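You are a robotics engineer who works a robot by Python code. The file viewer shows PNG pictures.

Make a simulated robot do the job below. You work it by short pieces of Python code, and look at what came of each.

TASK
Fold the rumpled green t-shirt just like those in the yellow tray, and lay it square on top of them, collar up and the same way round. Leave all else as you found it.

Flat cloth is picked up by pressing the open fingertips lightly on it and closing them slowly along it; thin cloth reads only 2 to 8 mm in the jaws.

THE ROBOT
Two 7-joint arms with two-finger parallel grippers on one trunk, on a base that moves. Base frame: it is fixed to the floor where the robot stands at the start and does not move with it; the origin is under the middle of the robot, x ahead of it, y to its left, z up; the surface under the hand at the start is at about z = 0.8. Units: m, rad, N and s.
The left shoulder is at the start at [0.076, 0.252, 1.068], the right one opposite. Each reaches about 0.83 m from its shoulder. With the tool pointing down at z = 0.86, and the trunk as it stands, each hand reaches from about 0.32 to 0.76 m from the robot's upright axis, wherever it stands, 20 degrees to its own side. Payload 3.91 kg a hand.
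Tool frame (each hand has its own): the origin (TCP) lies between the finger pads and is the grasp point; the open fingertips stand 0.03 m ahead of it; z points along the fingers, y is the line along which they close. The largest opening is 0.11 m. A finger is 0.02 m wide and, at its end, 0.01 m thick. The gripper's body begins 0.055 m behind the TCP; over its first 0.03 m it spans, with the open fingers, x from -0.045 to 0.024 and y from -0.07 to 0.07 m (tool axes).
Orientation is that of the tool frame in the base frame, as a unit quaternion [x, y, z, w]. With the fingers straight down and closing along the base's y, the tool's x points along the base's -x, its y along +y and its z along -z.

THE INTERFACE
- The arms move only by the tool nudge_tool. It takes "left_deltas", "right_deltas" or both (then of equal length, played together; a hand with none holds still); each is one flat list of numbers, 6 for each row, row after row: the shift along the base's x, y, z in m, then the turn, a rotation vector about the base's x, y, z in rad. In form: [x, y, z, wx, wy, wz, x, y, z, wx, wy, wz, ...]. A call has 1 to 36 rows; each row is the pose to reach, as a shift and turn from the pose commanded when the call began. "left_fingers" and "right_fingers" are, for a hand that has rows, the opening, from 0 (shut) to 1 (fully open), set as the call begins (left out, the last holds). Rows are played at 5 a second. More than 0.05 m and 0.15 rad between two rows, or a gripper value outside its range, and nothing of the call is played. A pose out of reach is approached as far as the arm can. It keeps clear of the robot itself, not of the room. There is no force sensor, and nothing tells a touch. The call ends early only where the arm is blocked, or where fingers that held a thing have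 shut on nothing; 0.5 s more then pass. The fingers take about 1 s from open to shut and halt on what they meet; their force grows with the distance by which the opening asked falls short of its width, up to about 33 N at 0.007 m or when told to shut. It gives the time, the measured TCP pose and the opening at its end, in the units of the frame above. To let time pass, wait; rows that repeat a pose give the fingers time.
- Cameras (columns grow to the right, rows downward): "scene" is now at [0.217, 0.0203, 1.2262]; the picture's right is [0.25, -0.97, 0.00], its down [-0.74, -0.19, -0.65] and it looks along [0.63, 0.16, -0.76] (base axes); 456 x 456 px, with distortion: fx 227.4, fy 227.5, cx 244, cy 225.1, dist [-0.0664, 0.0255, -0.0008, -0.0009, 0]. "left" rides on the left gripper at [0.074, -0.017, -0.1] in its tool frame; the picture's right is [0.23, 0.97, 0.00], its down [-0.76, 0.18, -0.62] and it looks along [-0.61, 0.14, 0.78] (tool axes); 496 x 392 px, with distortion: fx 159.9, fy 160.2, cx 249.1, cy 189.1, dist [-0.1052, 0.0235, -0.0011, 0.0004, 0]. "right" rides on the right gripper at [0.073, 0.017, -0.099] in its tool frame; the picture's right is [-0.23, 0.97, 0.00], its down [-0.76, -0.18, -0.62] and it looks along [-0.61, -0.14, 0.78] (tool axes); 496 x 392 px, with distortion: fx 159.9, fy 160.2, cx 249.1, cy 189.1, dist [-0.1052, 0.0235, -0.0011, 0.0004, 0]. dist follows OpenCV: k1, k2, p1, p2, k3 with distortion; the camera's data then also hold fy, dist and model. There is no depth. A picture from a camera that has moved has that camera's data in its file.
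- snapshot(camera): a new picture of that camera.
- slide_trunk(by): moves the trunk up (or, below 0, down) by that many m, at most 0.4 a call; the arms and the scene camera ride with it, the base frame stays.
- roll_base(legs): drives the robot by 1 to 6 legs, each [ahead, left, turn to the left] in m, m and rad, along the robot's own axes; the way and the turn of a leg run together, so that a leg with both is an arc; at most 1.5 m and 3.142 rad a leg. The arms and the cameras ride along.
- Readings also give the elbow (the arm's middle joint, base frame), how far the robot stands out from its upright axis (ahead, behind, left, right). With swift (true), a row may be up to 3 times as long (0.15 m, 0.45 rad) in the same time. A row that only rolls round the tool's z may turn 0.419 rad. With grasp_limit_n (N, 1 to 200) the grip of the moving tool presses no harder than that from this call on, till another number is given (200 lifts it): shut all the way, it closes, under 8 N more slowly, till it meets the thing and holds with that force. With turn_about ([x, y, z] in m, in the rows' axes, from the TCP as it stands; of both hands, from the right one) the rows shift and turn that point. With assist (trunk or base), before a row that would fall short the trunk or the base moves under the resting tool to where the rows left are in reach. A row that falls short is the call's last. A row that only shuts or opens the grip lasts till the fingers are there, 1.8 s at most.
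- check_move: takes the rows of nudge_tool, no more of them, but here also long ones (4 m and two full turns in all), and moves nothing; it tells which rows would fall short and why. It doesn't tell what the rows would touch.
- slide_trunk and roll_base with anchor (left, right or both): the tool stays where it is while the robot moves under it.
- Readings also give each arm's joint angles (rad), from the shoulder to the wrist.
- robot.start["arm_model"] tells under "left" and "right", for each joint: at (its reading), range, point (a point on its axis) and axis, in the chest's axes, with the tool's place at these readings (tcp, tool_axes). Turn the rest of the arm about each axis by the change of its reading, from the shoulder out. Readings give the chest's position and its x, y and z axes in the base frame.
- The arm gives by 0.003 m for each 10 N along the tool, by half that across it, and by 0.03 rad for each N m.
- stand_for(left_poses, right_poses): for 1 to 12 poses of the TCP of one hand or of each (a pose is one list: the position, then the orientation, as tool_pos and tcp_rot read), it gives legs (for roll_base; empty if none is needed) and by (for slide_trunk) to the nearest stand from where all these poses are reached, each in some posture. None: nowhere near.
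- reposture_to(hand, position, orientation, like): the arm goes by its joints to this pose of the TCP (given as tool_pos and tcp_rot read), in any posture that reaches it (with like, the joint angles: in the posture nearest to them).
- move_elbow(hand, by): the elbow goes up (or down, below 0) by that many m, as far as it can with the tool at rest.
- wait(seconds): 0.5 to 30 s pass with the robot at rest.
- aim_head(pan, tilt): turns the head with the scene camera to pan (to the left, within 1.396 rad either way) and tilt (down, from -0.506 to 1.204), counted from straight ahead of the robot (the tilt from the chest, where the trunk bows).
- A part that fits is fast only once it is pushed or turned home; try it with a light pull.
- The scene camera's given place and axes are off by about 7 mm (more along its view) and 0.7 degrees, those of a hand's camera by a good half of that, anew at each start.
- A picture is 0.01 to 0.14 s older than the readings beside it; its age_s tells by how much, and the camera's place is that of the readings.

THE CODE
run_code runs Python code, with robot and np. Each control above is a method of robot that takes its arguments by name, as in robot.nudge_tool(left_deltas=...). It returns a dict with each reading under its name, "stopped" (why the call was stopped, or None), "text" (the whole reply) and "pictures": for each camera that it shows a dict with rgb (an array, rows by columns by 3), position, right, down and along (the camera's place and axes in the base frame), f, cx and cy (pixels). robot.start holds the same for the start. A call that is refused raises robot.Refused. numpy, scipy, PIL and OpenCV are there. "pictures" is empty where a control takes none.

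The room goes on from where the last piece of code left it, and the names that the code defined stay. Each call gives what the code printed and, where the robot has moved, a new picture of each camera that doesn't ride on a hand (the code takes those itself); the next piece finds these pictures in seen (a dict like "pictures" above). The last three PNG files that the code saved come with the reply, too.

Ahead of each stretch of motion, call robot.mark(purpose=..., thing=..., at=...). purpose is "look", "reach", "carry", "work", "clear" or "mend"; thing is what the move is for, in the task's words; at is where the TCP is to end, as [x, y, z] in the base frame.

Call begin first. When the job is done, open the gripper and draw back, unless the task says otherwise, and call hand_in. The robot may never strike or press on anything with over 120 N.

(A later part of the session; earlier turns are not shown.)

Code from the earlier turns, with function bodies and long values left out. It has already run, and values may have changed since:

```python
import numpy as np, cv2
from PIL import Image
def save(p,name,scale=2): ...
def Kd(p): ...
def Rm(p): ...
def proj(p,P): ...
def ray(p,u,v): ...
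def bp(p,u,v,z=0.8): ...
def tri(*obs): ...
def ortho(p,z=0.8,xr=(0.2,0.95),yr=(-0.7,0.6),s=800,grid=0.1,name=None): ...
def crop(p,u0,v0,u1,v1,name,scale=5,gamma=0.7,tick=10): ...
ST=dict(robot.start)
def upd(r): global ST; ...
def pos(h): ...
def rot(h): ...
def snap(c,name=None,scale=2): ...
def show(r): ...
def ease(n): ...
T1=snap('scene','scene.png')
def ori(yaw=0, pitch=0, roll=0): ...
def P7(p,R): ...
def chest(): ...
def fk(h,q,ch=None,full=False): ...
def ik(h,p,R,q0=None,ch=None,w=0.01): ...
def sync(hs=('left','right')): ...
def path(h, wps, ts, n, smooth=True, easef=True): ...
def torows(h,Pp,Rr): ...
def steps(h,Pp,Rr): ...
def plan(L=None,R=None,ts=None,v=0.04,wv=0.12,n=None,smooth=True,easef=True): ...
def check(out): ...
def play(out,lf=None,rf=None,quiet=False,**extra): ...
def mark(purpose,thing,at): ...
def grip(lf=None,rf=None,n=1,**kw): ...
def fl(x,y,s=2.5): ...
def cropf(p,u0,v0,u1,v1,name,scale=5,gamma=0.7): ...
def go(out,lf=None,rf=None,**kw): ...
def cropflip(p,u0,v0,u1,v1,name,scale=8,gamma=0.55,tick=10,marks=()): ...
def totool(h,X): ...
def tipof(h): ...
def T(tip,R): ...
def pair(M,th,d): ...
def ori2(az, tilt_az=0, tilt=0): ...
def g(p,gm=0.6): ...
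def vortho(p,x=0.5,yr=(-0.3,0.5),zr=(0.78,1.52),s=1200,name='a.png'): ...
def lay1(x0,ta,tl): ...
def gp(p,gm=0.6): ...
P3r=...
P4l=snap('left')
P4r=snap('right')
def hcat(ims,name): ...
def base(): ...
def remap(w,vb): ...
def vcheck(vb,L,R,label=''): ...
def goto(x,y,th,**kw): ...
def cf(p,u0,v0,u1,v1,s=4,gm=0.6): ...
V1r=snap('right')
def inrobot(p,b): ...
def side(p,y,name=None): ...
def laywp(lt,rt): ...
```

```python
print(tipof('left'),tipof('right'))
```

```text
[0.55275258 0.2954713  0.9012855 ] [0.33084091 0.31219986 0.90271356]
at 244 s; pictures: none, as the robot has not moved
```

```python
s=snap('scene','s.png',2); l=snap('left'); r_=snap('right')
Image.fromarray(np.hstack([g(l),g(r_)])).resize((1984,784),Image.BICUBIC).save('h.png')
ortho(T1,0.836,(0.45,0.95),(-0.8,-0.25),1600,0.05,'t1.png')
print(ST.keys())
print({k:ST[k] for k in ST if k not in ('text',)})
```

```text
dict_keys(['stopped', 'text', 'time', 'left_tool_pos', 'left_tcp_rot', 'left_width', 'left_joint angles', 'left_elbow', 'right_tool_pos', 'right_tcp_rot', 'right_width', 'right_joint angles', 'right_elbow', 'trunk travel left (down, up)', 'robot x, y, heading', 'stands out', 'chest position', 'chest axes', 'head pan, tilt', 'pictures', 'arm_model', "right joints allow a turn about the tool's z of", "left joints allow a turn about the tool's z of", 'right hand out of reach, approached as far as the arm can'])
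{'stopped': None, 'time': 243.9, 'left_tool_pos': [0.5528, 0.2996, 0.931], 'left_tcp_rot': [-0.003, 0.998, -0.069, -0.001], 'left_width': 0.0073, 'left_joint angles': [1.923, 0.422, -1.644, 1.393, 1.62, -1.354, 0.97], 'left_elbow': [0.3569, 0.562, 1.1519], 'right_tool_pos': [0.3309, 0.3113, 0.9327], 'right_tcp_rot': [0.001, 1.0, 0.015, -0.001], 'right_width': 0.0062, 'right_joint angles': [1.733, -0.063, -1.503, 1.724, -1.803, 1.658, -1.377], 'right_elbow': [0.3607, -0.0001, 1.094], 'trunk travel left (down, up)': [-0.432, 0.083], 'robot x, y, heading': [-0.0164, 0.2028, -0.003], 'stands out': [0.62, 0.28, 0.43, 0.31], 'chest position': [0.0224, 0.2019, 1.1789], 'chest axes': [[0.9187, -0.0033, -0.3949], [0.0035, 1.0, 0.0], [0.3949, -0.0014, 0.9187]], 'head pan, tilt': [0.152, 0.798], 'pictures': {'scene': {'position': array([0.217 , 0.0203, 1.2262]), 'right': array([ 0.2468, -0.9691,  0.    ]), 'down': array([-0.7404, -0.1886, -0.6452]), 'along': array([ 0.6252,  0.1592, -0.764 ]), 'f': 227.4, 'cx': 244.0, 'cy': 225.1, 'fy': 227.5, 'dist': array([-0.0664,  0.0255, -0.0008, -0.0009,  0.    ]), 'model': 'radial', 'age_s': 0.023, 'rgb': array([[[ 93,  90,  76],
        [ 96,  95,  79],
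        [ 95,  93,  79],
        ...,
        [167, 156, 135],
        [170, 160, 138],
        [169, 161, 139]],

       [[ 98,  95,  81],
        [ 97,  95,  81],
        [ 97,  95,  81],
        ...,
        [162, 155, 133],
        [162, 156, 135],
        [167, 160, 140]],

       [[ 97,  96,  83],
        [ 97,  94,  81],
        [ 95,  92,  81],
        ...,
        [164, 159, 138],
        [164, 159, 136],
        [164, 158, 137]],

       ...,

       [[ 47,  46,  41],
        [ 48,  46,  43],
        [ 44,  42,  38],
        ...,
        [110, 119, 117],
        [133, 136, 129],
        [171, 172, 160]],

       [[ 50,  50,  42],
        [ 50,  48,  43],
        [ 45,  42,  39],
        ...,
        [ 39,  58,  68],
        [ 52,  68,  72],
        [ 98, 111, 109]],

       [[ 50,  46,  43],
        [ 49,  46,  41],
        [ 48,  46,  41],
        ...,
        [ 36,  62,  77],
        [ 41,  62,  77],
        [ 36,  57,  70]]], shape=(456, 456, 3), dtype=uint8)}, 'right': {'position': array([ 0.3297, -0.1332,  1.0995]), 'right': array([0.2244, 0.9745, 0.005 ]), 'down': array([ 0.7581, -0.1778,  0.6275]), 'along': array([ 0.6124, -0.137 , -0.7786]), 'f': 159.9, 'cx': 249.1, 'cy': 189.1, 'fy': 160.2, 'dist': array([-0.1052,  0.0235, -0.0011,  0.0004,  0.    ]), 'model': 'radial', 'age_s': 0.017, 'rgb': array([[[181, 183, 176],
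        [181, 182, 176],
        [173, 177, 170],
        ...,
        [122, 123, 108],
        [124, 124, 110],
        [126, 127, 114]],

       [[180, 181, 175],
        [180, 183, 176],
        [178, 181, 174],
        ...,
        [124, 125, 111],
        [122, 124, 109],
        [122, 125, 111]],

       [[177, 179, 172],
        [178, 181, 174],
        [178, 181, 173],
        ...,
        [124, 124, 110],
        [121, 123, 108],
        [123, 125, 111]],

       ...,

       [[234, 233, 212],
        [238, 235, 214],
        [232, 232, 210],
        ...,
        [172, 174, 163],
        [173, 175, 163],
        [174, 176, 164]],

       [[231, 229, 209],
        [237, 234, 212],
        [233, 232, 212],
        ...,
        [173, 174, 164],
        [172, 174, 164],
        [173, 176, 164]],

       [[235, 234, 213],
        [238, 238, 215],
        [234, 233, 212],
        ...,
        [170, 172, 162],
        [171, 173, 163],
        [175, 177, 163]]], shape=(392, 496, 3), dtype=uint8)}, 'left': {'position': array([0.368 , 0.2219, 1.1369]), 'right': array([-2.289e-01,  9.735e-01, -7.000e-04]), 'down': array([0.7648, 0.1802, 0.6185]), 'along': array([ 0.6022,  0.1411, -0.7858]), 'f': 159.9, 'cx': 249.1, 'cy': 189.1, 'fy': 160.2, 'dist': array([-0.1052,  0.0235, -0.0011,  0.0004,  0.    ]), 'model': 'radial', 'age_s': 0.029, 'rgb': array([[[126, 122, 105],
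        [128, 124, 106],
        [128, 124, 107],
        ...,
        [171, 165, 147],
        [170, 163, 147],
        [168, 162, 146]],

       [[128, 124, 106],
        [128, 123, 106],
        [128, 124, 107],
        ...,
        [169, 163, 145],
        [169, 163, 146],
        [170, 163, 146]],

       [[128, 124, 107],
        [128, 123, 106],
        [128, 124, 107],
        ...,
        [169, 163, 145],
        [170, 164, 147],
        [170, 164, 147]],

       ...,

       [[ 64,  79,  78],
        [ 65,  80,  79],
        [ 66,  81,  80],
        ...,
        [187, 180, 159],
        [186, 179, 159],
        [186, 179, 159]],

       [[ 65,  81,  79],
        [ 65,  80,  80],
        [ 65,  81,  80],
        ...,
        [188, 179, 160],
        [187, 179, 159],
        [186, 179, 159]],

       [[ 65,  81,  79],
        [ 66,  81,  80],
        [ 66,  81,  81],
        ...,
        [187, 180, 159],
        [187, 179, 159],
        [187, 179, 159]]], shape=(392, 496, 3), dtype=uint8)}}, 'arm_model': {'left': {'at': [2.61276, 0.90757, -1.66731, 1.99386, 1.96646, -1.71112, 1.1027], 'range': [[-1.15192, 2.96706], [-0.40143, 2.56563], [-2.56563, 2.56563], [0.03491, 2.51327], [-2.86234, 2.86234], [-2.00713, 2.00713], [-3.00197, 3.00197]], 'point': [[0.02, 0.182, 0.0], [0.02, 0.252, 0.0], [0.051, 0.3307, 0.0531], [0.1378, 0.4958, 0.1958], [0.1826, 0.4231, 0.2529], [0.2471, 0.2388, 0.3271], [0.276, 0.2388, 0.2802]], 'axis': [[0.0, -1.0, 0.0], [-0.8634, 0.0, 0.5046], [-0.3107, -0.788, -0.5316], [0.821, 0.0594, -0.5678], [-0.3092, 0.8823, -0.3549], [-0.7593, -0.4537, -0.4665], [-0.5238, 0.0005, 0.8519]], 'slides': [False, False, False, False, False, False, False], 'tcp': [0.3467, 0.2387, 0.1652], 'tool_axes': [[-0.8519, -0.0028, -0.5238], [-0.0021, 1.0, -0.002], [0.5238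, -0.0005, -0.8519]]}, 'right': {'at': [2.36597, 0.71122, -1.43518, 2.12843, -1.26641, 1.71182, -1.69349], 'range': [[-1.15192, 2.96706], [-0.40143, 2.56563], [-2.56563, 2.56563], [0.03491, 2.51327], [-2.86234, 2.86234], [-2.00713, 2.00713], [-3.00197, 3.00197]], 'point': [[0.02, -0.182, 0.0], [0.02, -0.252, 0.0], [0.073, -0.3172, 0.054], [0.2072, -0.4467, 0.1967], [0.2285, -0.3548, 0.2376], [0.233, -0.1496, 0.2764], [0.2624, -0.1493, 0.2299]], 'axis': [[0.0, -1.0, 0.0], [0.714, 0.0, -0.7001], [0.5304, -0.6527, 0.5409], [-0.7692, -0.1024, 0.6308], [0.0217, 0.9823, 0.1858], [-0.8398, 0.1187, -0.5297], [0.534, 0.0051, -0.8455]], 'slides': [False, False, False, False, False, False, False], 'tcp': [0.3345, -0.1487, 0.1158], 'tool_axes': [[-0.8454, -0.0037, -0.534], [-0.0058, 1.0, 0.0023], [0.534, 0.0051, -0.8455]]}}, "right joints allow a turn about the tool's z of": [4.538, -1.571], "left joints allow a turn about the tool's z of": [3.84, -2.094], 'right hand out of reach, approached as far as the arm can': 'row 8 (row 8: joint 4, 5 at its end (1 is at the shoulder); short by 0.007 m and 0.017 rad)'}
at 244 s; pictures: s.png, h.png, t1.png
```

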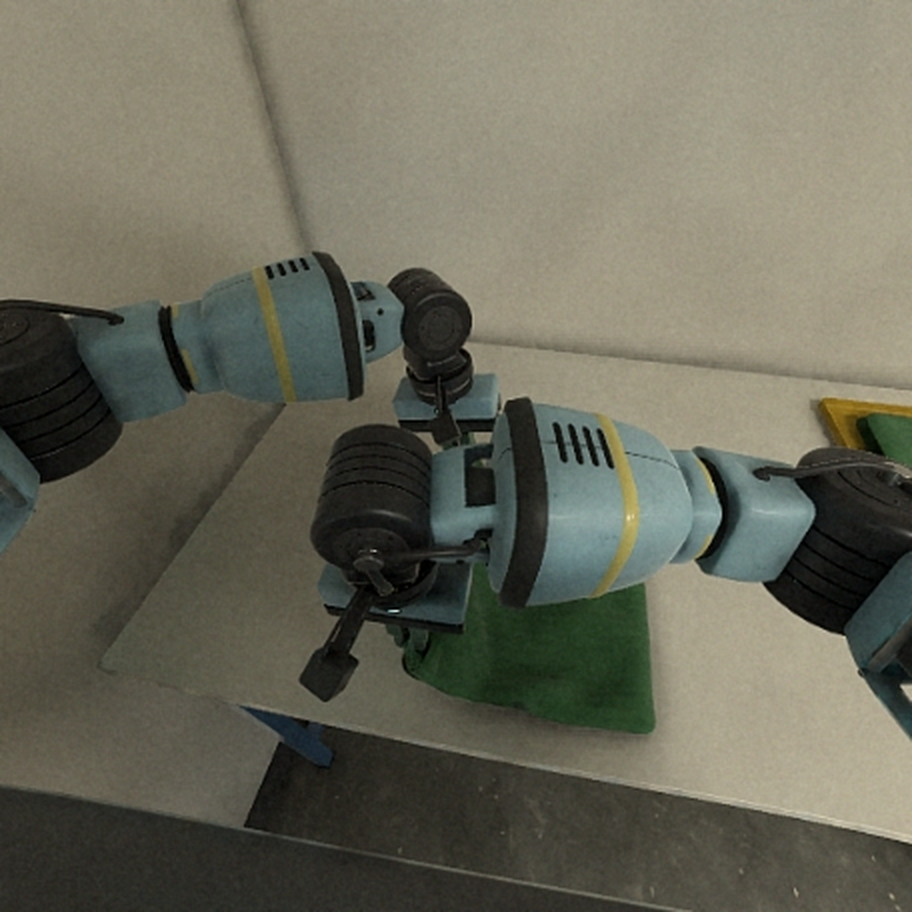

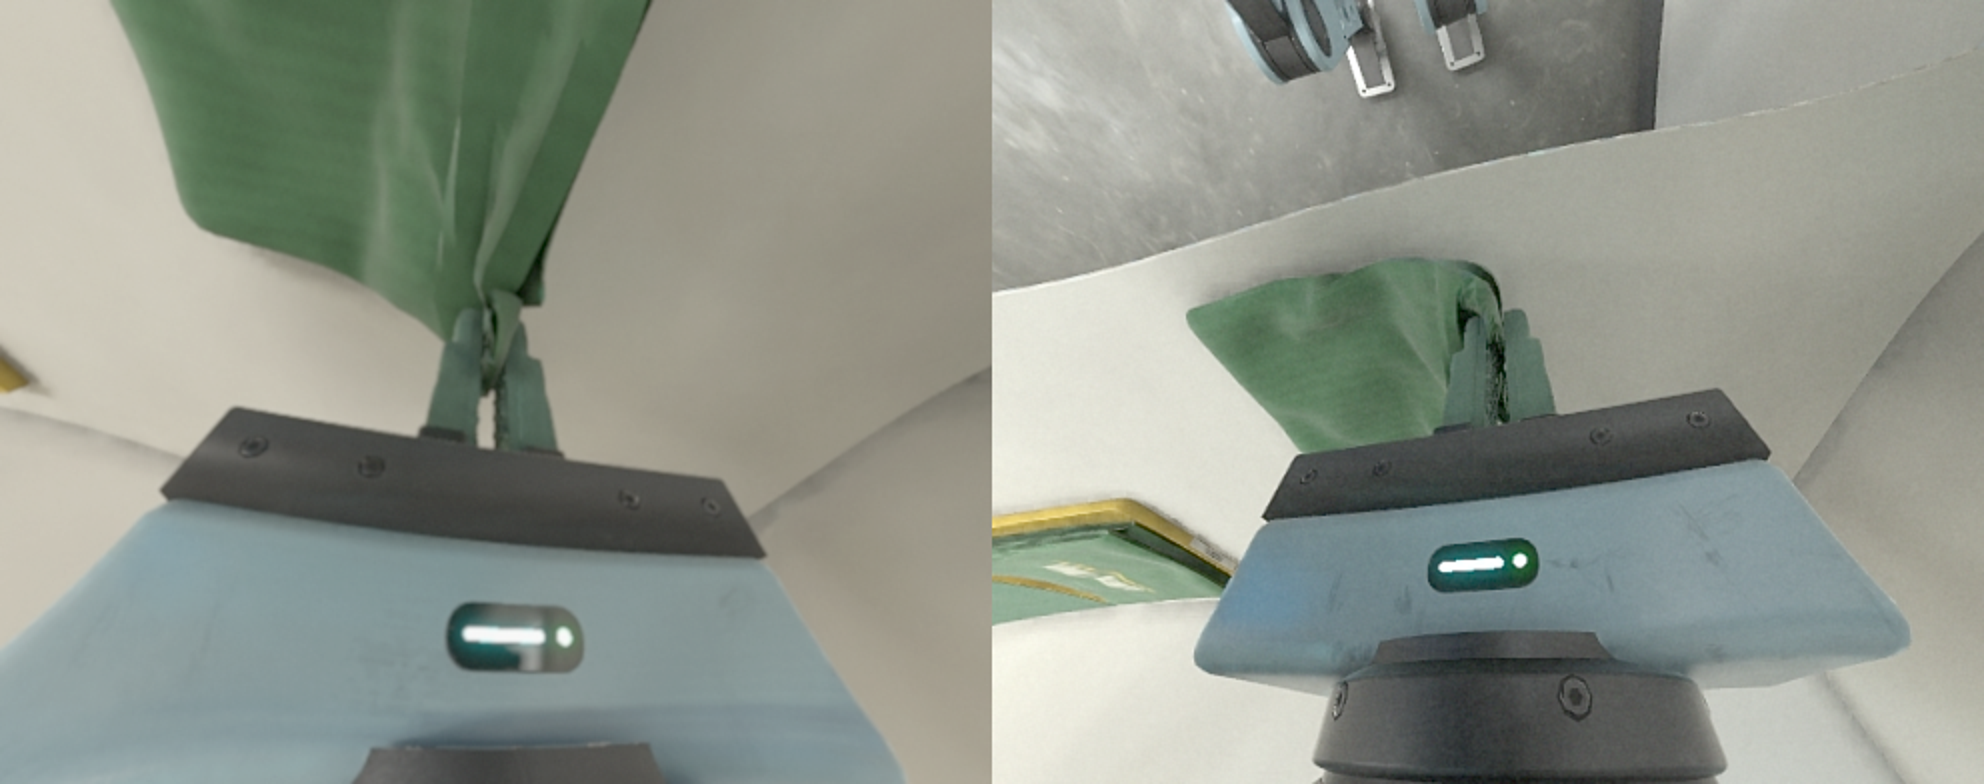

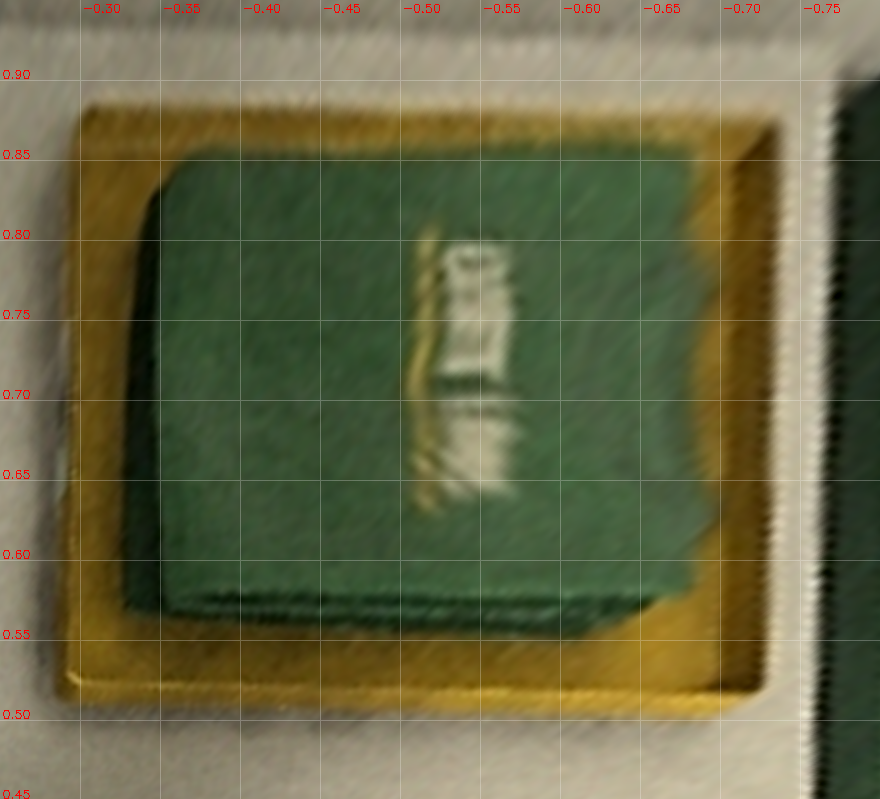

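```python
for yl in (0.25,0.30):
  L=[T([0.565,0.285,1.04],ori2(0,-40,16)),T([0.595,yl+0.01,1.195],ori2(0,-15,30))]
  R=[T([0.344,0.29,1.04],ori2(0,65,16)),T([0.376,yl-0.01,1.195],ori2(0,60,32))]
  out=plan(L=L,R=R,v=0.03); check(out)
```

```text
check: 11 rows; every row is in reach
check: 11 rows; every row is in reach
at 244 s; pictures: scene
```

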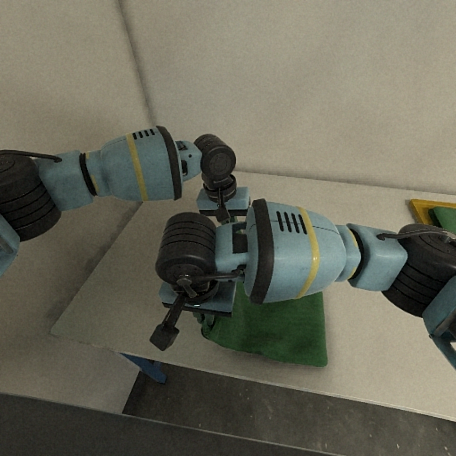

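```python
L=[T([0.565,0.292,1.04],ori2(3,-35,16)),T([0.600,0.315,1.20],ori2(8,-7,30))]
R=[T([0.344,0.292,1.04],ori2(3,68,16)),T([0.381,0.284,1.20],ori2(8,70,33))]
mark('carry','folded green t-shirt to the stack in the yellow tray',L[-1][0])
out=plan(L=L,R=R,v=0.028); r=go(out)
print(ST['stands out'])
l=snap('left'); r_=snap('right')
Image.fromarray(np.hstack([g(l),g(r_)])).resize((1984,784),Image.BICUBIC).save('h.png')
```

```text
check: 12 rows; every row is in reach
t 247.0 stopped None
left [0.5854 0.3166 1.2263] w 0.0072 z [ 0.49 -0.06 -0.87] y [-0.11  0.99 -0.13] q [ 2.4   0.46 -1.53  1.46  1.52 -1.52  1.17] elb [0.33 0.57 1.3 ]
right [0.3749 0.2692 1.2248] w 0.0062 z [ 0.19  0.51 -0.84] y [-0.18  0.86  0.48] q [ 2.04  0.16 -0.95  1.87 -1.6   1.66 -1.57] elb [ 0.37 -0.08  1.21]
chest [0.0221, 0.2017, 1.1801] base [-0.0164, 0.2028, -0.003]
[0.62, 0.28, 0.44, 0.35]
at 248 s; pictures: scene, h.png
```

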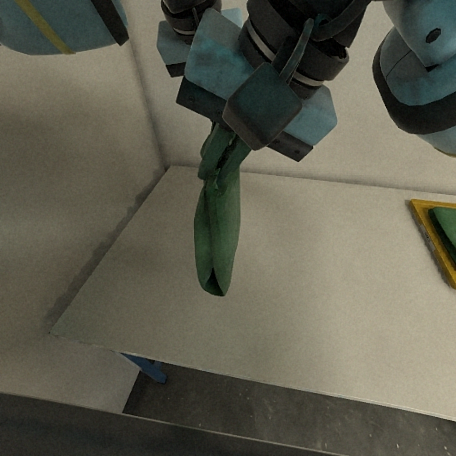

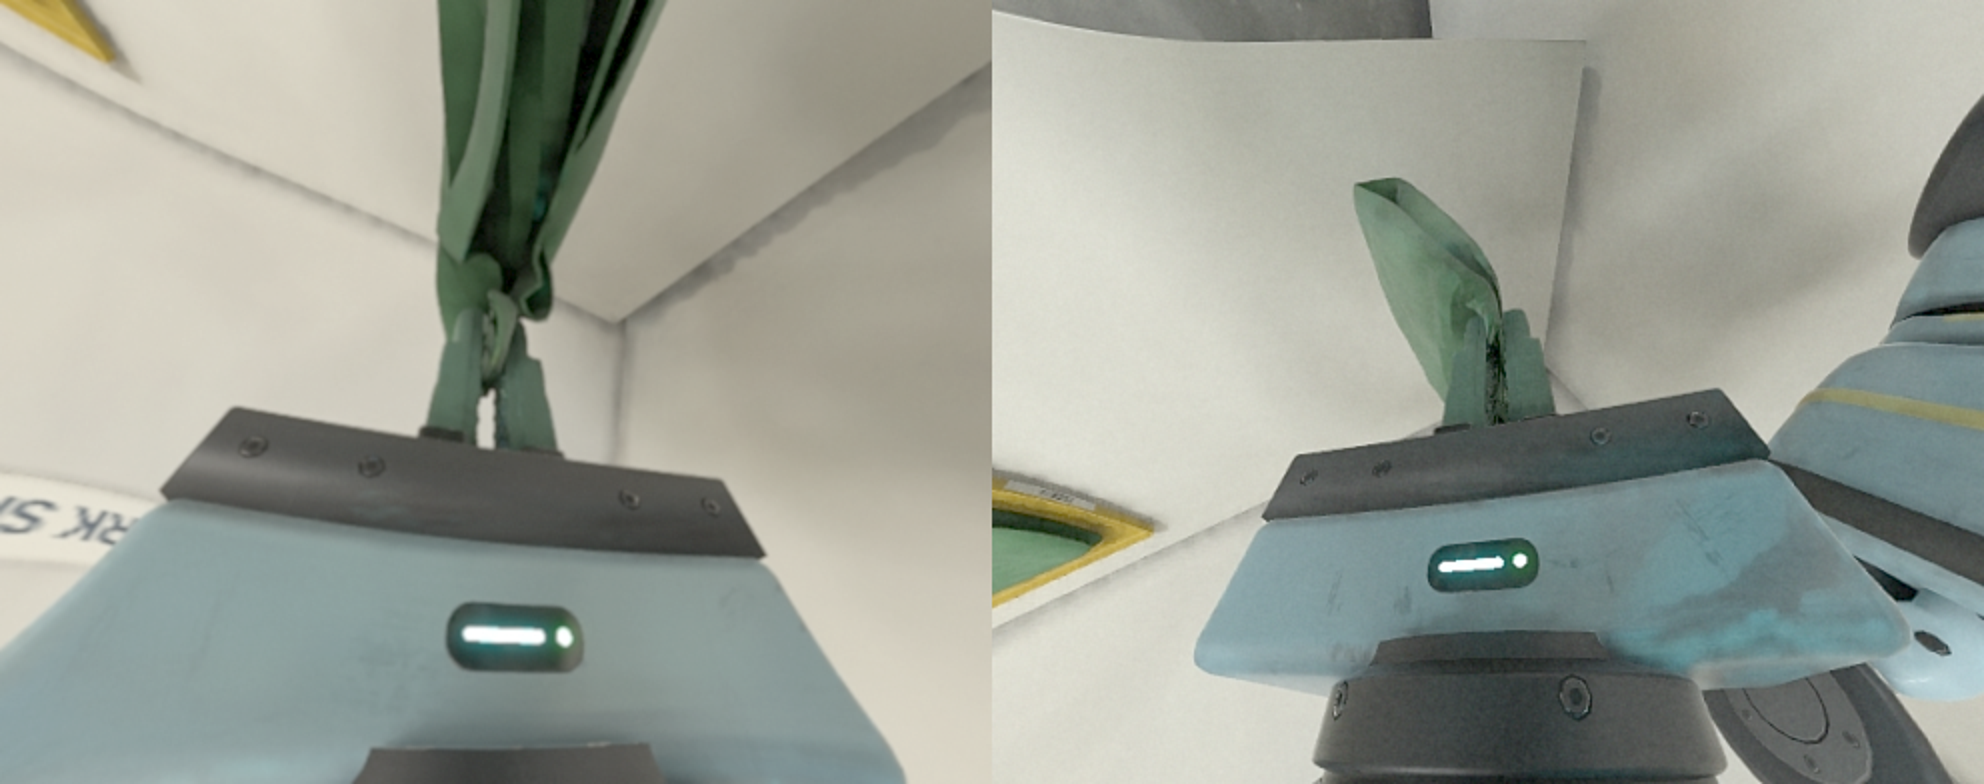

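```python
s=snap('scene'); 
a=cf(s,150,100,290,320,4); 
print(type(a))
crop(s,150,100,290,320,'a.png',4)
crop(r_,150,60,290,220,'b.png',5)
print(tri((s,213,295),(r_,193,90)))
print(tri((s,223,295),(r_,182,92)),tri((s,202,287),(r_,204,90)))
print(s['position'],r_['position'])
```

```text
<class 'numpy.ndarray'>
(array([0.39925376, 0.32270537, 0.8676902 ]), [0.0027609000224276727, 0.0027609000224277478])
(array([0.39236797, 0.29470385, 0.88800039]), [0.0007571365802269362, 0.0007571365802269504]) (array([0.39363231, 0.33942517, 0.90865933]), [0.0010119162689058534, 0.0010119162689059093])
[0.1684 0.2145 1.3444] [0.2821 0.2275 1.2977]
at 248 s; pictures: a.png, b.png
```

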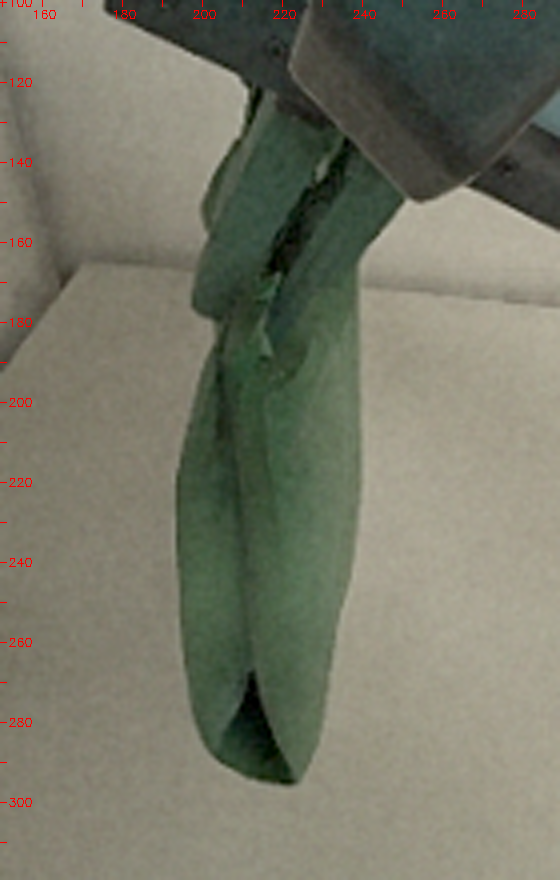

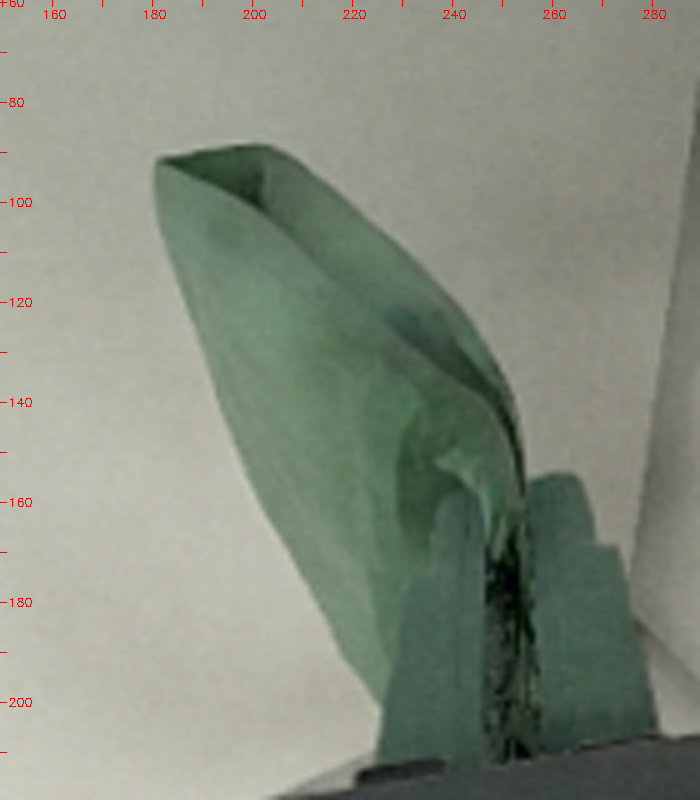

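```python
print(bp(s,230,421,0.8),bp(s,230,421,0.76),bp(s,230,381,0.8),bp(s,400,408,0.8),bp(s,100,350,0.8))
Lw,Rw=laywp((25,22),(60,28))
for vb in [(0.19,-0.52,-8),(0.17,-0.52,-8),(0.15,-0.53,-8),(0.16,-0.53,-5),(0.14,-0.54,-8)]:
    vcheck(vb,Lw,Rw)
```

```text
[0.18717918 0.24325614 0.8       ] [0.18855899 0.24536901 0.76      ] [0.25012531 0.25533774 0.8       ] [ 0.25150115 -0.07682558  0.8       ] [0.26122386 0.55241513 0.8       ]
 [ 0.19 -0.52 -0.14] every row is in reach
 [ 0.17 -0.52 -0.14] left hand would fall short: row 4 (row 4: the arm would meet the robot's body; short by 0.009 m and 0.0 rad; the last pose is in reach with the trunk moved by -0.05 m; with assist the robot looks for a place from which the rows are in reach)
 [ 0.15 -0.53 -0.14] left hand would fall short: row 4 (row 4: the arm would meet the robot's body; short by 0.018 m and 0.017 rad; the last pose is in reach with the trunk moved by -0.15 m; with assist the robot looks for a place from which the rows are in reach)
 [ 0.16 -0.53 -0.09] left hand would fall short: row 4 (row 4: the arm would meet the robot's body; short by 0.032 m and 0.035 rad; no clear posture reaches the last pose from here; it does with the base 0.1 m ahead and 0.0 to the left; it does with the tool turned by [-0.297, -0.384, -0.192] rad about the base axes; with assist the robot looks for a place from which the rows are in reach)
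 [ 0.14 -0.54 -0.14] left hand would fall short: row 4 (row 4: the arm is stretched; short by 0.019 m and 0.017 rad; the last pose is in reach with the trunk moved by -0.05 m; with assist the robot looks for a place from which the rows are in reach)
at 248 s; pictures: scene
```

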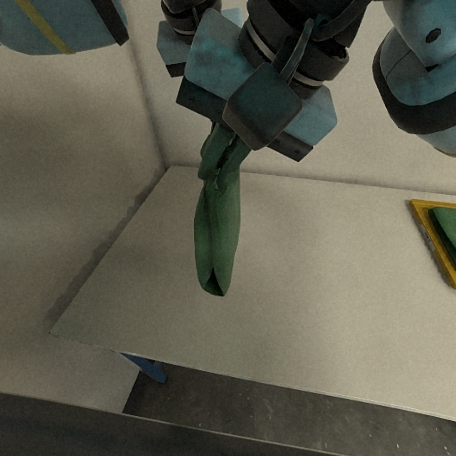

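```python
pics={k:v for k,v in globals().items() if isinstance(v,dict) and 'rgb' in v and 'along' in v}
for k,v in pics.items():
    if v['rgb'].shape[1]==496: print(k,np.round(v['position'],2),np.round(v['along'],2))
print(robot.start['chest position'],robot.start['chest axes'],robot.start['stands out'])
```

```text
T1r [ 0.43 -0.49  1.17] [ 0.61 -0.14 -0.78]
l [0.47 0.3  1.28] [ 0.9   0.19 -0.41]
A [0.38 0.08 1.04] [ 0.61  0.14 -0.78]
A2 [0.38 0.08 0.93] [ 0.61  0.14 -0.78]
C [ 0.31 -0.38  1.21] [ 0.91  0.36 -0.21]
H1r [ 0.31 -0.38  1.21] [ 0.91  0.36 -0.21]
H1l [0.45 0.16 1.65] [ 0.83 -0.16  0.54]
H2r [ 0.31 -0.11  1.19] [0.84 0.29 0.47]
H3r [0.31 0.04 1.27] [0.96 0.16 0.23]
H4r [0.37 0.11 1.23] [0.92 0.02 0.39]
H5r [0.43 0.13 1.21] [ 0.89 -0.01  0.46]
H6r [0.44 0.13 1.21] [ 0.89 -0.01  0.46]
H7r [ 0.46 -0.15  1.52] [0.84 0.04 0.54]
H7l [0.46 0.25 1.52] [ 0.84 -0.03  0.54]
H8r [ 0.45 -0.09  1.54] [ 0.94  0.1  -0.34]
H9r [0.42 0.12 1.21] [ 0.89 -0.02  0.46]
H10r [0.42 0.12 1.24] [ 0.89 -0.02  0.46]
H12r [0.43 0.11 1.25] [ 0.89 -0.02  0.46]
H13l [0.46 0.23 1.51] [ 0.87 -0.04  0.5 ]
H13r [ 0.46 -0.12  1.51] [0.87 0.04 0.5 ]
r_ [0.28 0.23 1.3 ] [ 0.76  0.31 -0.57]
J1l [0.55 0.   0.89] [ 0.89 -0.45 -0.1 ]
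J1r [ 0.29 -0.21  0.95] [ 0.81 -0.21 -0.55]
J2r [ 0.43 -0.25  1.07] [ 0.7  -0.4  -0.59]
J2l [0.43 0.39 1.07] [ 0.69  0.41 -0.6 ]
K1l [0.59 0.34 1.  ] [ 0.32 -0.54 -0.78]
K1r [ 0.65 -0.04  1.01] [ 0.44 -0.5  -0.75]
K2l [0.59 0.33 0.93] [ 0.32 -0.54 -0.78]
K2r [ 0.7  -0.07  0.99] [-0.1  -0.21 -0.97]
K3l [0.59 0.33 0.93] [ 0.32 -0.54 -0.78]
K3r [ 0.7  -0.06  0.97] [-0.1  -0.21 -0.97]
M1l [0.4  0.43 1.51] [ 0.59 -0.77 -0.24]
M1r [ 0.41 -0.15  1.54] [ 0.58 -0.1  -0.81]
M2l [0.31 0.42 1.57] [ 0.82 -0.49 -0.28]
M2r [ 0.35 -0.27  1.49] [ 0.67  0.67 -0.32]
N1l [0.44 0.41 1.29] [ 0.63 -0.64 -0.44]
N1r [ 0.43 -0.26  1.21] [ 0.79  0.43 -0.44]
N2l [0.53 0.41 1.29] [ 0.63 -0.64 -0.44]
N2r [ 0.52 -0.26  1.21] [ 0.78  0.44 -0.44]
N3l [0.79 0.44 0.91] [ 0.72 -0.53 -0.45]
N3r [ 0.76 -0.18  0.88] [ 0.96  0.19 -0.22]
O1l [0.54 0.53 1.11] [ 0.53 -0.56 -0.64]
O1r [ 0.52 -0.28  1.12] [ 0.57 -0.47 -0.68]
P1l [0.33 0.27 0.99] [ 0.18 -0.6  -0.78]
P1r [ 0.59 -0.18  0.98] [-0.01 -0.63 -0.78]
P2l [0.33 0.26 0.93] [ 0.18 -0.6  -0.78]
P2r [ 0.6  -0.17  0.93] [-0.01 -0.63 -0.78]
P3l [0.29 0.35 1.1 ] [ 0.05 -0.85 -0.52]
P3r [ 0.32 -0.18  1.01] [-0.14 -0.61 -0.78]
P4l [0.2  0.37 1.1 ] [ 0.11 -0.85 -0.52]
P4r [ 0.27 -0.16  1.01] [-0.11 -0.61 -0.78]
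Q1l [0.5  0.31 0.97] [-0.16 -0.6  -0.78]
Q1r [ 0.42 -0.17  0.94] [-0.46 -0.61 -0.65]
Q2l [0.53 0.31 0.96] [-0.11 -0.61 -0.79]
R1l [0.69 0.42 1.12] [ 0.22 -0.61 -0.76]
R1r [ 0.58 -0.23  1.12] [-0.1  -0.61 -0.79]
S1l [0.75 0.3  0.98] [ 0.2  -0.61 -0.77]
S1r [ 0.55 -0.16  1.  ] [-0.14 -0.61 -0.78]
S2l [0.76 0.29 0.93] [ 0.14 -0.61 -0.78]
S2r [ 0.56 -0.16  0.94] [-0.14 -0.61 -0.78]
S3l [0.39 0.35 0.94] [ 0.07 -0.84 -0.54]
S3r [ 0.51 -0.18  0.96] [ 0.02 -0.6  -0.8 ]
S4l [0.5  0.49 1.09] [ 0.53 -0.46 -0.71]
S4r [ 0.47 -0.22  1.13] [ 0.24 -0.5  -0.83]
U1l [ 0.48 -0.26  0.99] [ 0.6   0.14 -0.78]
U1r [ 0.24 -0.23  0.99] [ 0.61 -0.15 -0.78]
U2l [ 0.47 -0.28  0.93] [ 0.61  0.2  -0.77]
U2r [ 0.24 -0.24  0.94] [ 0.61 -0.09 -0.79]
U3l [ 0.48 -0.12  1.13] [ 0.61 -0.02 -0.79]
U3r [ 0.24 -0.14  1.13] [ 0.61  0.02 -0.79]
U4l [0.48 0.33 1.  ] [ 0.61  0.03 -0.79]
U4r [0.25 0.35 1.  ] [ 0.61 -0.17 -0.78]
U5l [0.48 0.34 0.95] [ 0.61  0.03 -0.79]
U5r [0.26 0.39 0.95] [ 0.6  -0.25 -0.76]
U6l [0.48 0.34 0.94] [ 0.61  0.03 -0.79]
U6r [0.26 0.39 0.93] [ 0.6  -0.25 -0.76]
U7l [0.48 0.32 0.94] [ 0.61  0.03 -0.79]
U7r [0.26 0.37 0.93] [ 0.61 -0.26 -0.75]
U8l [0.48 0.32 0.94] [ 0.61  0.03 -0.8 ]
U8r [0.26 0.37 0.94] [ 0.61 -0.26 -0.75]
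V1l [0.48 0.3  1.03] [ 0.6   0.03 -0.8 ]
V1r [0.26 0.32 1.03] [ 0.6  -0.12 -0.79]
a1 [0.32 0.35 1.1 ] [ 0.05 -0.85 -0.52]
a2 [0.31 0.35 0.94] [ 0.07 -0.84 -0.54]
a3 [0.64 0.28 0.96] [-0.14 -0.6  -0.79]
a4 [0.37 0.27 0.99] [ 0.19 -0.6  -0.78]
[0.0592, 0.0002, 1.0785] [[0.849, 0.0, -0.5283], [0.0, 1.0, 0.0], [0.5283, 0.0, 0.849]] [0.49, 0.31, 0.56, 0.52]
at 248 s; pictures: none, as the robot has not moved
```

```python
Image.fromarray(np.vstack([np.hstack([g(P3r),g(P4r)]),np.hstack([g(P4l),g(V1r)])])).resize((1984,1568),Image.BICUBIC).save('a.png')
```

```text
at 248 s; pictures: a.png
```

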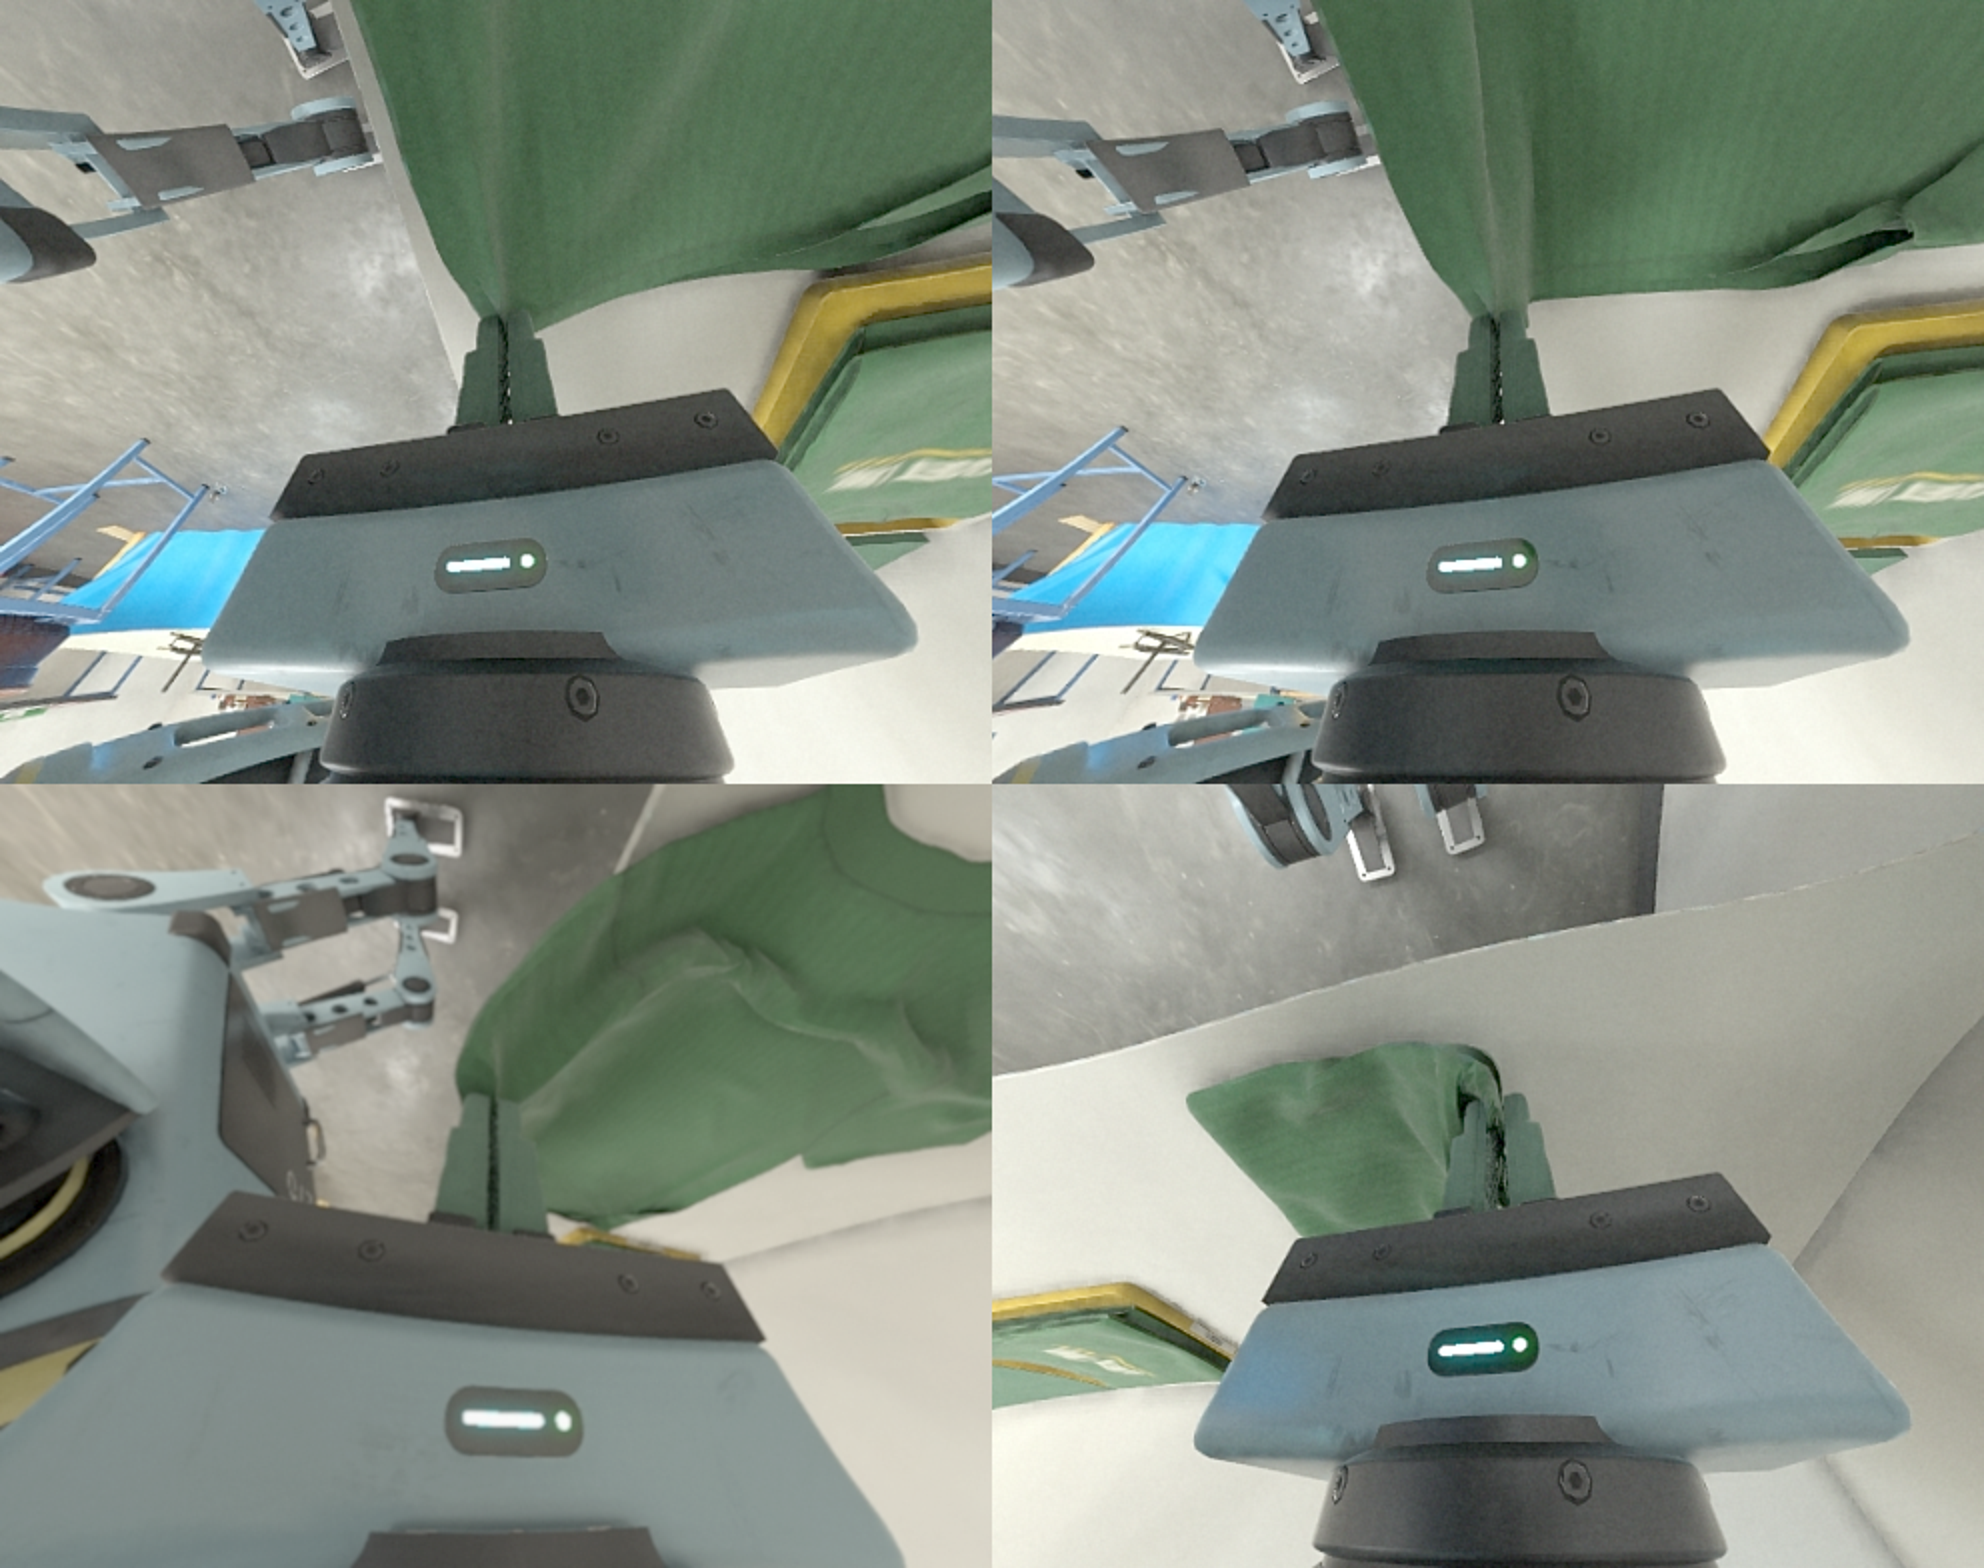

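```python
mark('carry','folded green t-shirt to the stack in the yellow tray',[0.80,-0.345,1.226])
r=goto(0.18,-0.37,-8)
print(tipof('left'),tipof('right'),ST['stands out'],ST['head pan, tilt'])
s=snap('scene','s.png',2); l=snap('left'); r_=snap('right')
Image.fromarray(np.hstack([g(l),g(r_)])).resize((1984,784),Image.BICUBIC).save('h.png')
```

```text
t 253.7 stopped None
left [ 0.7503 -0.3501  1.2263] w 0.0072 z [ 0.48 -0.13 -0.87] y [ 0.03  0.99 -0.13] q [ 2.4   0.46 -1.53  1.47  1.52 -1.52  1.17] elb [ 0.53 -0.06  1.3 ]
right [ 0.5356 -0.3677  1.2243] w 0.0062 z [ 0.26  0.47 -0.84] y [-0.06  0.88  0.47] q [ 2.04  0.16 -0.95  1.87 -1.6   1.66 -1.58] elb [ 0.48 -0.71  1.21]
chest [0.1766, -0.3835, 1.1801] base [0.1388, -0.3818, -0.145]
[ 0.76468824 -0.35392913  1.20025549] [ 0.54334363 -0.35349696  1.19903521] [0.62, 0.28, 0.44, 0.35] [0.152, 0.798]
at 254 s; pictures: scene, s.png, h.png
```

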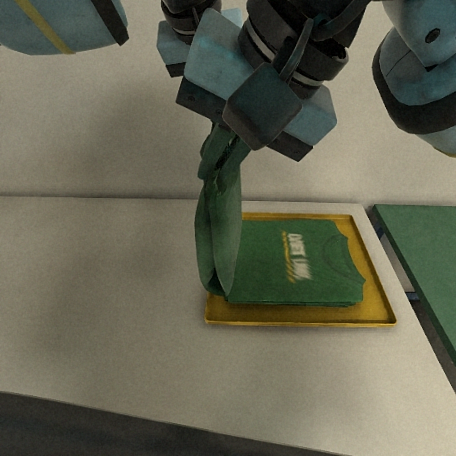

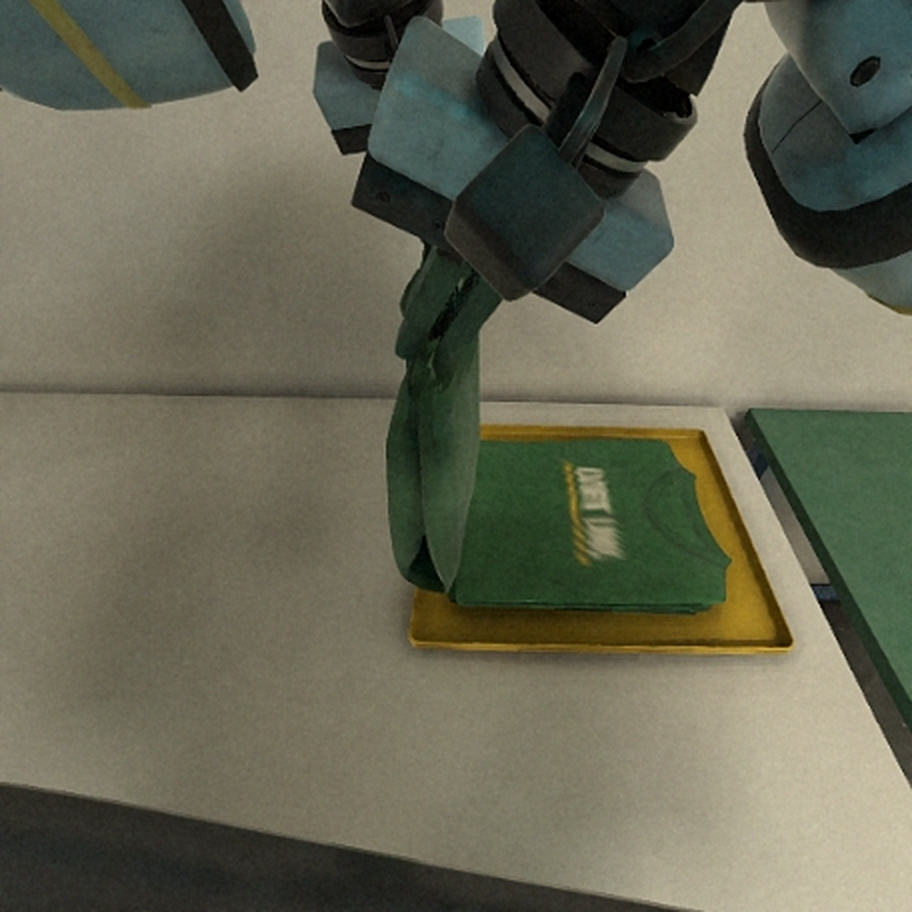

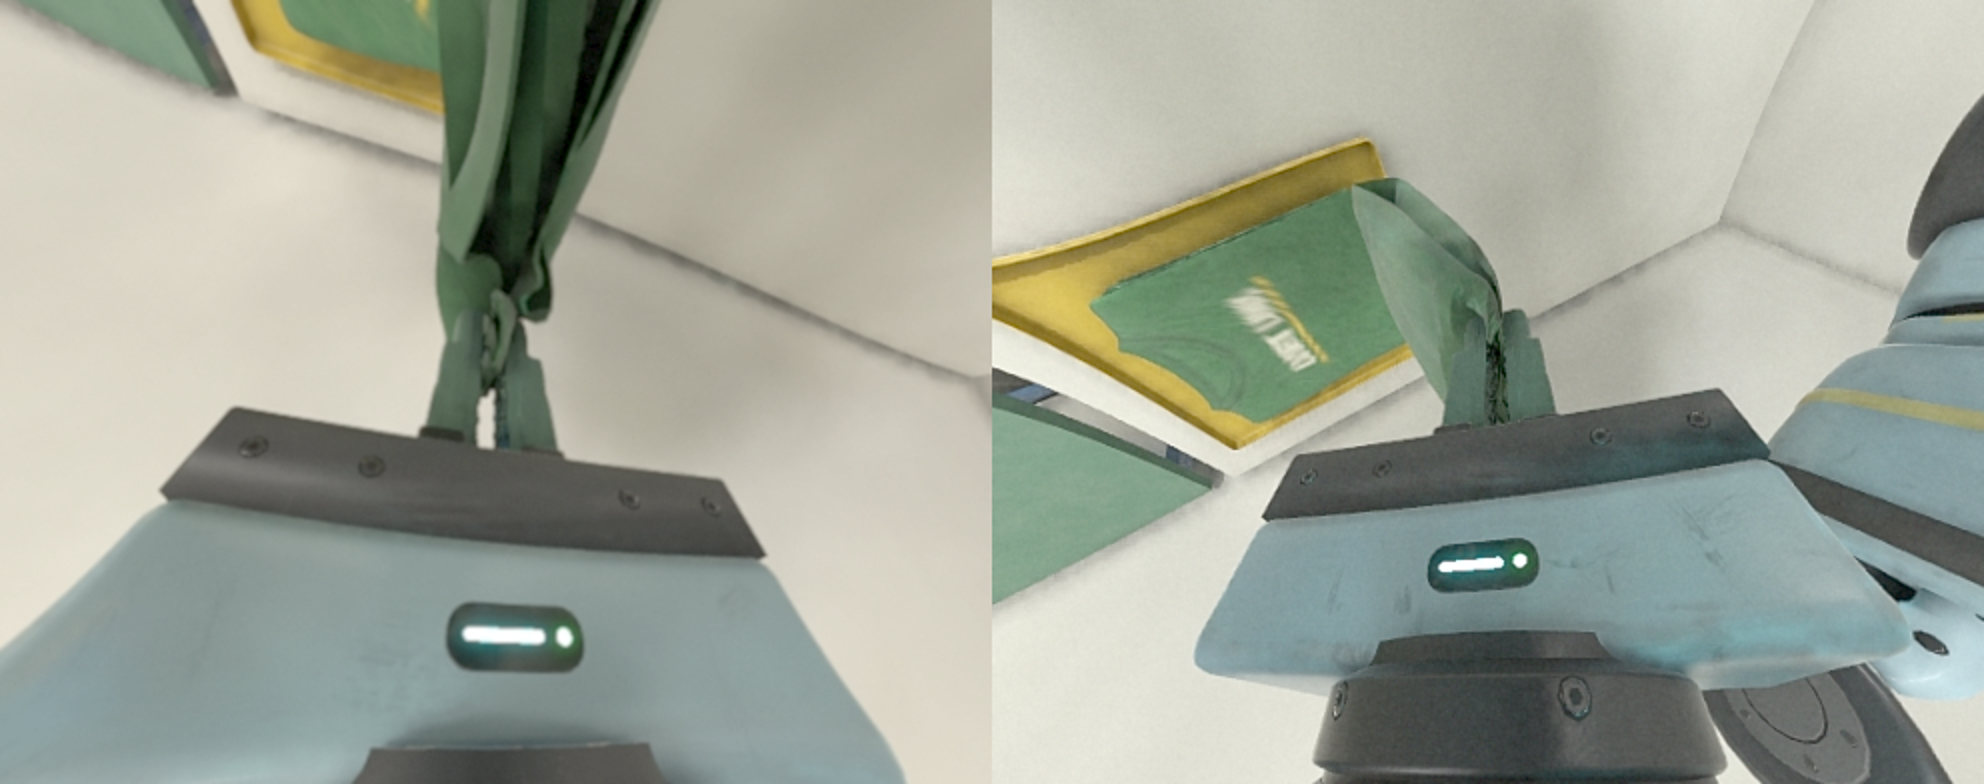

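```python
W1,W1r=s,r_
def gp2(p): 
    q=dict(p); q['rgb']=g(p); return q
a=ortho(gp2(s),0.836,(0.48,0.93),(-0.78,-0.26),1700,0.05); b=ortho(gp2(r_),0.836,(0.48,0.93),(-0.78,-0.26),1700,0.05)
Image.fromarray(np.hstack([a,b])).save('a.png')
```

```text
at 254 s; pictures: a.png
```

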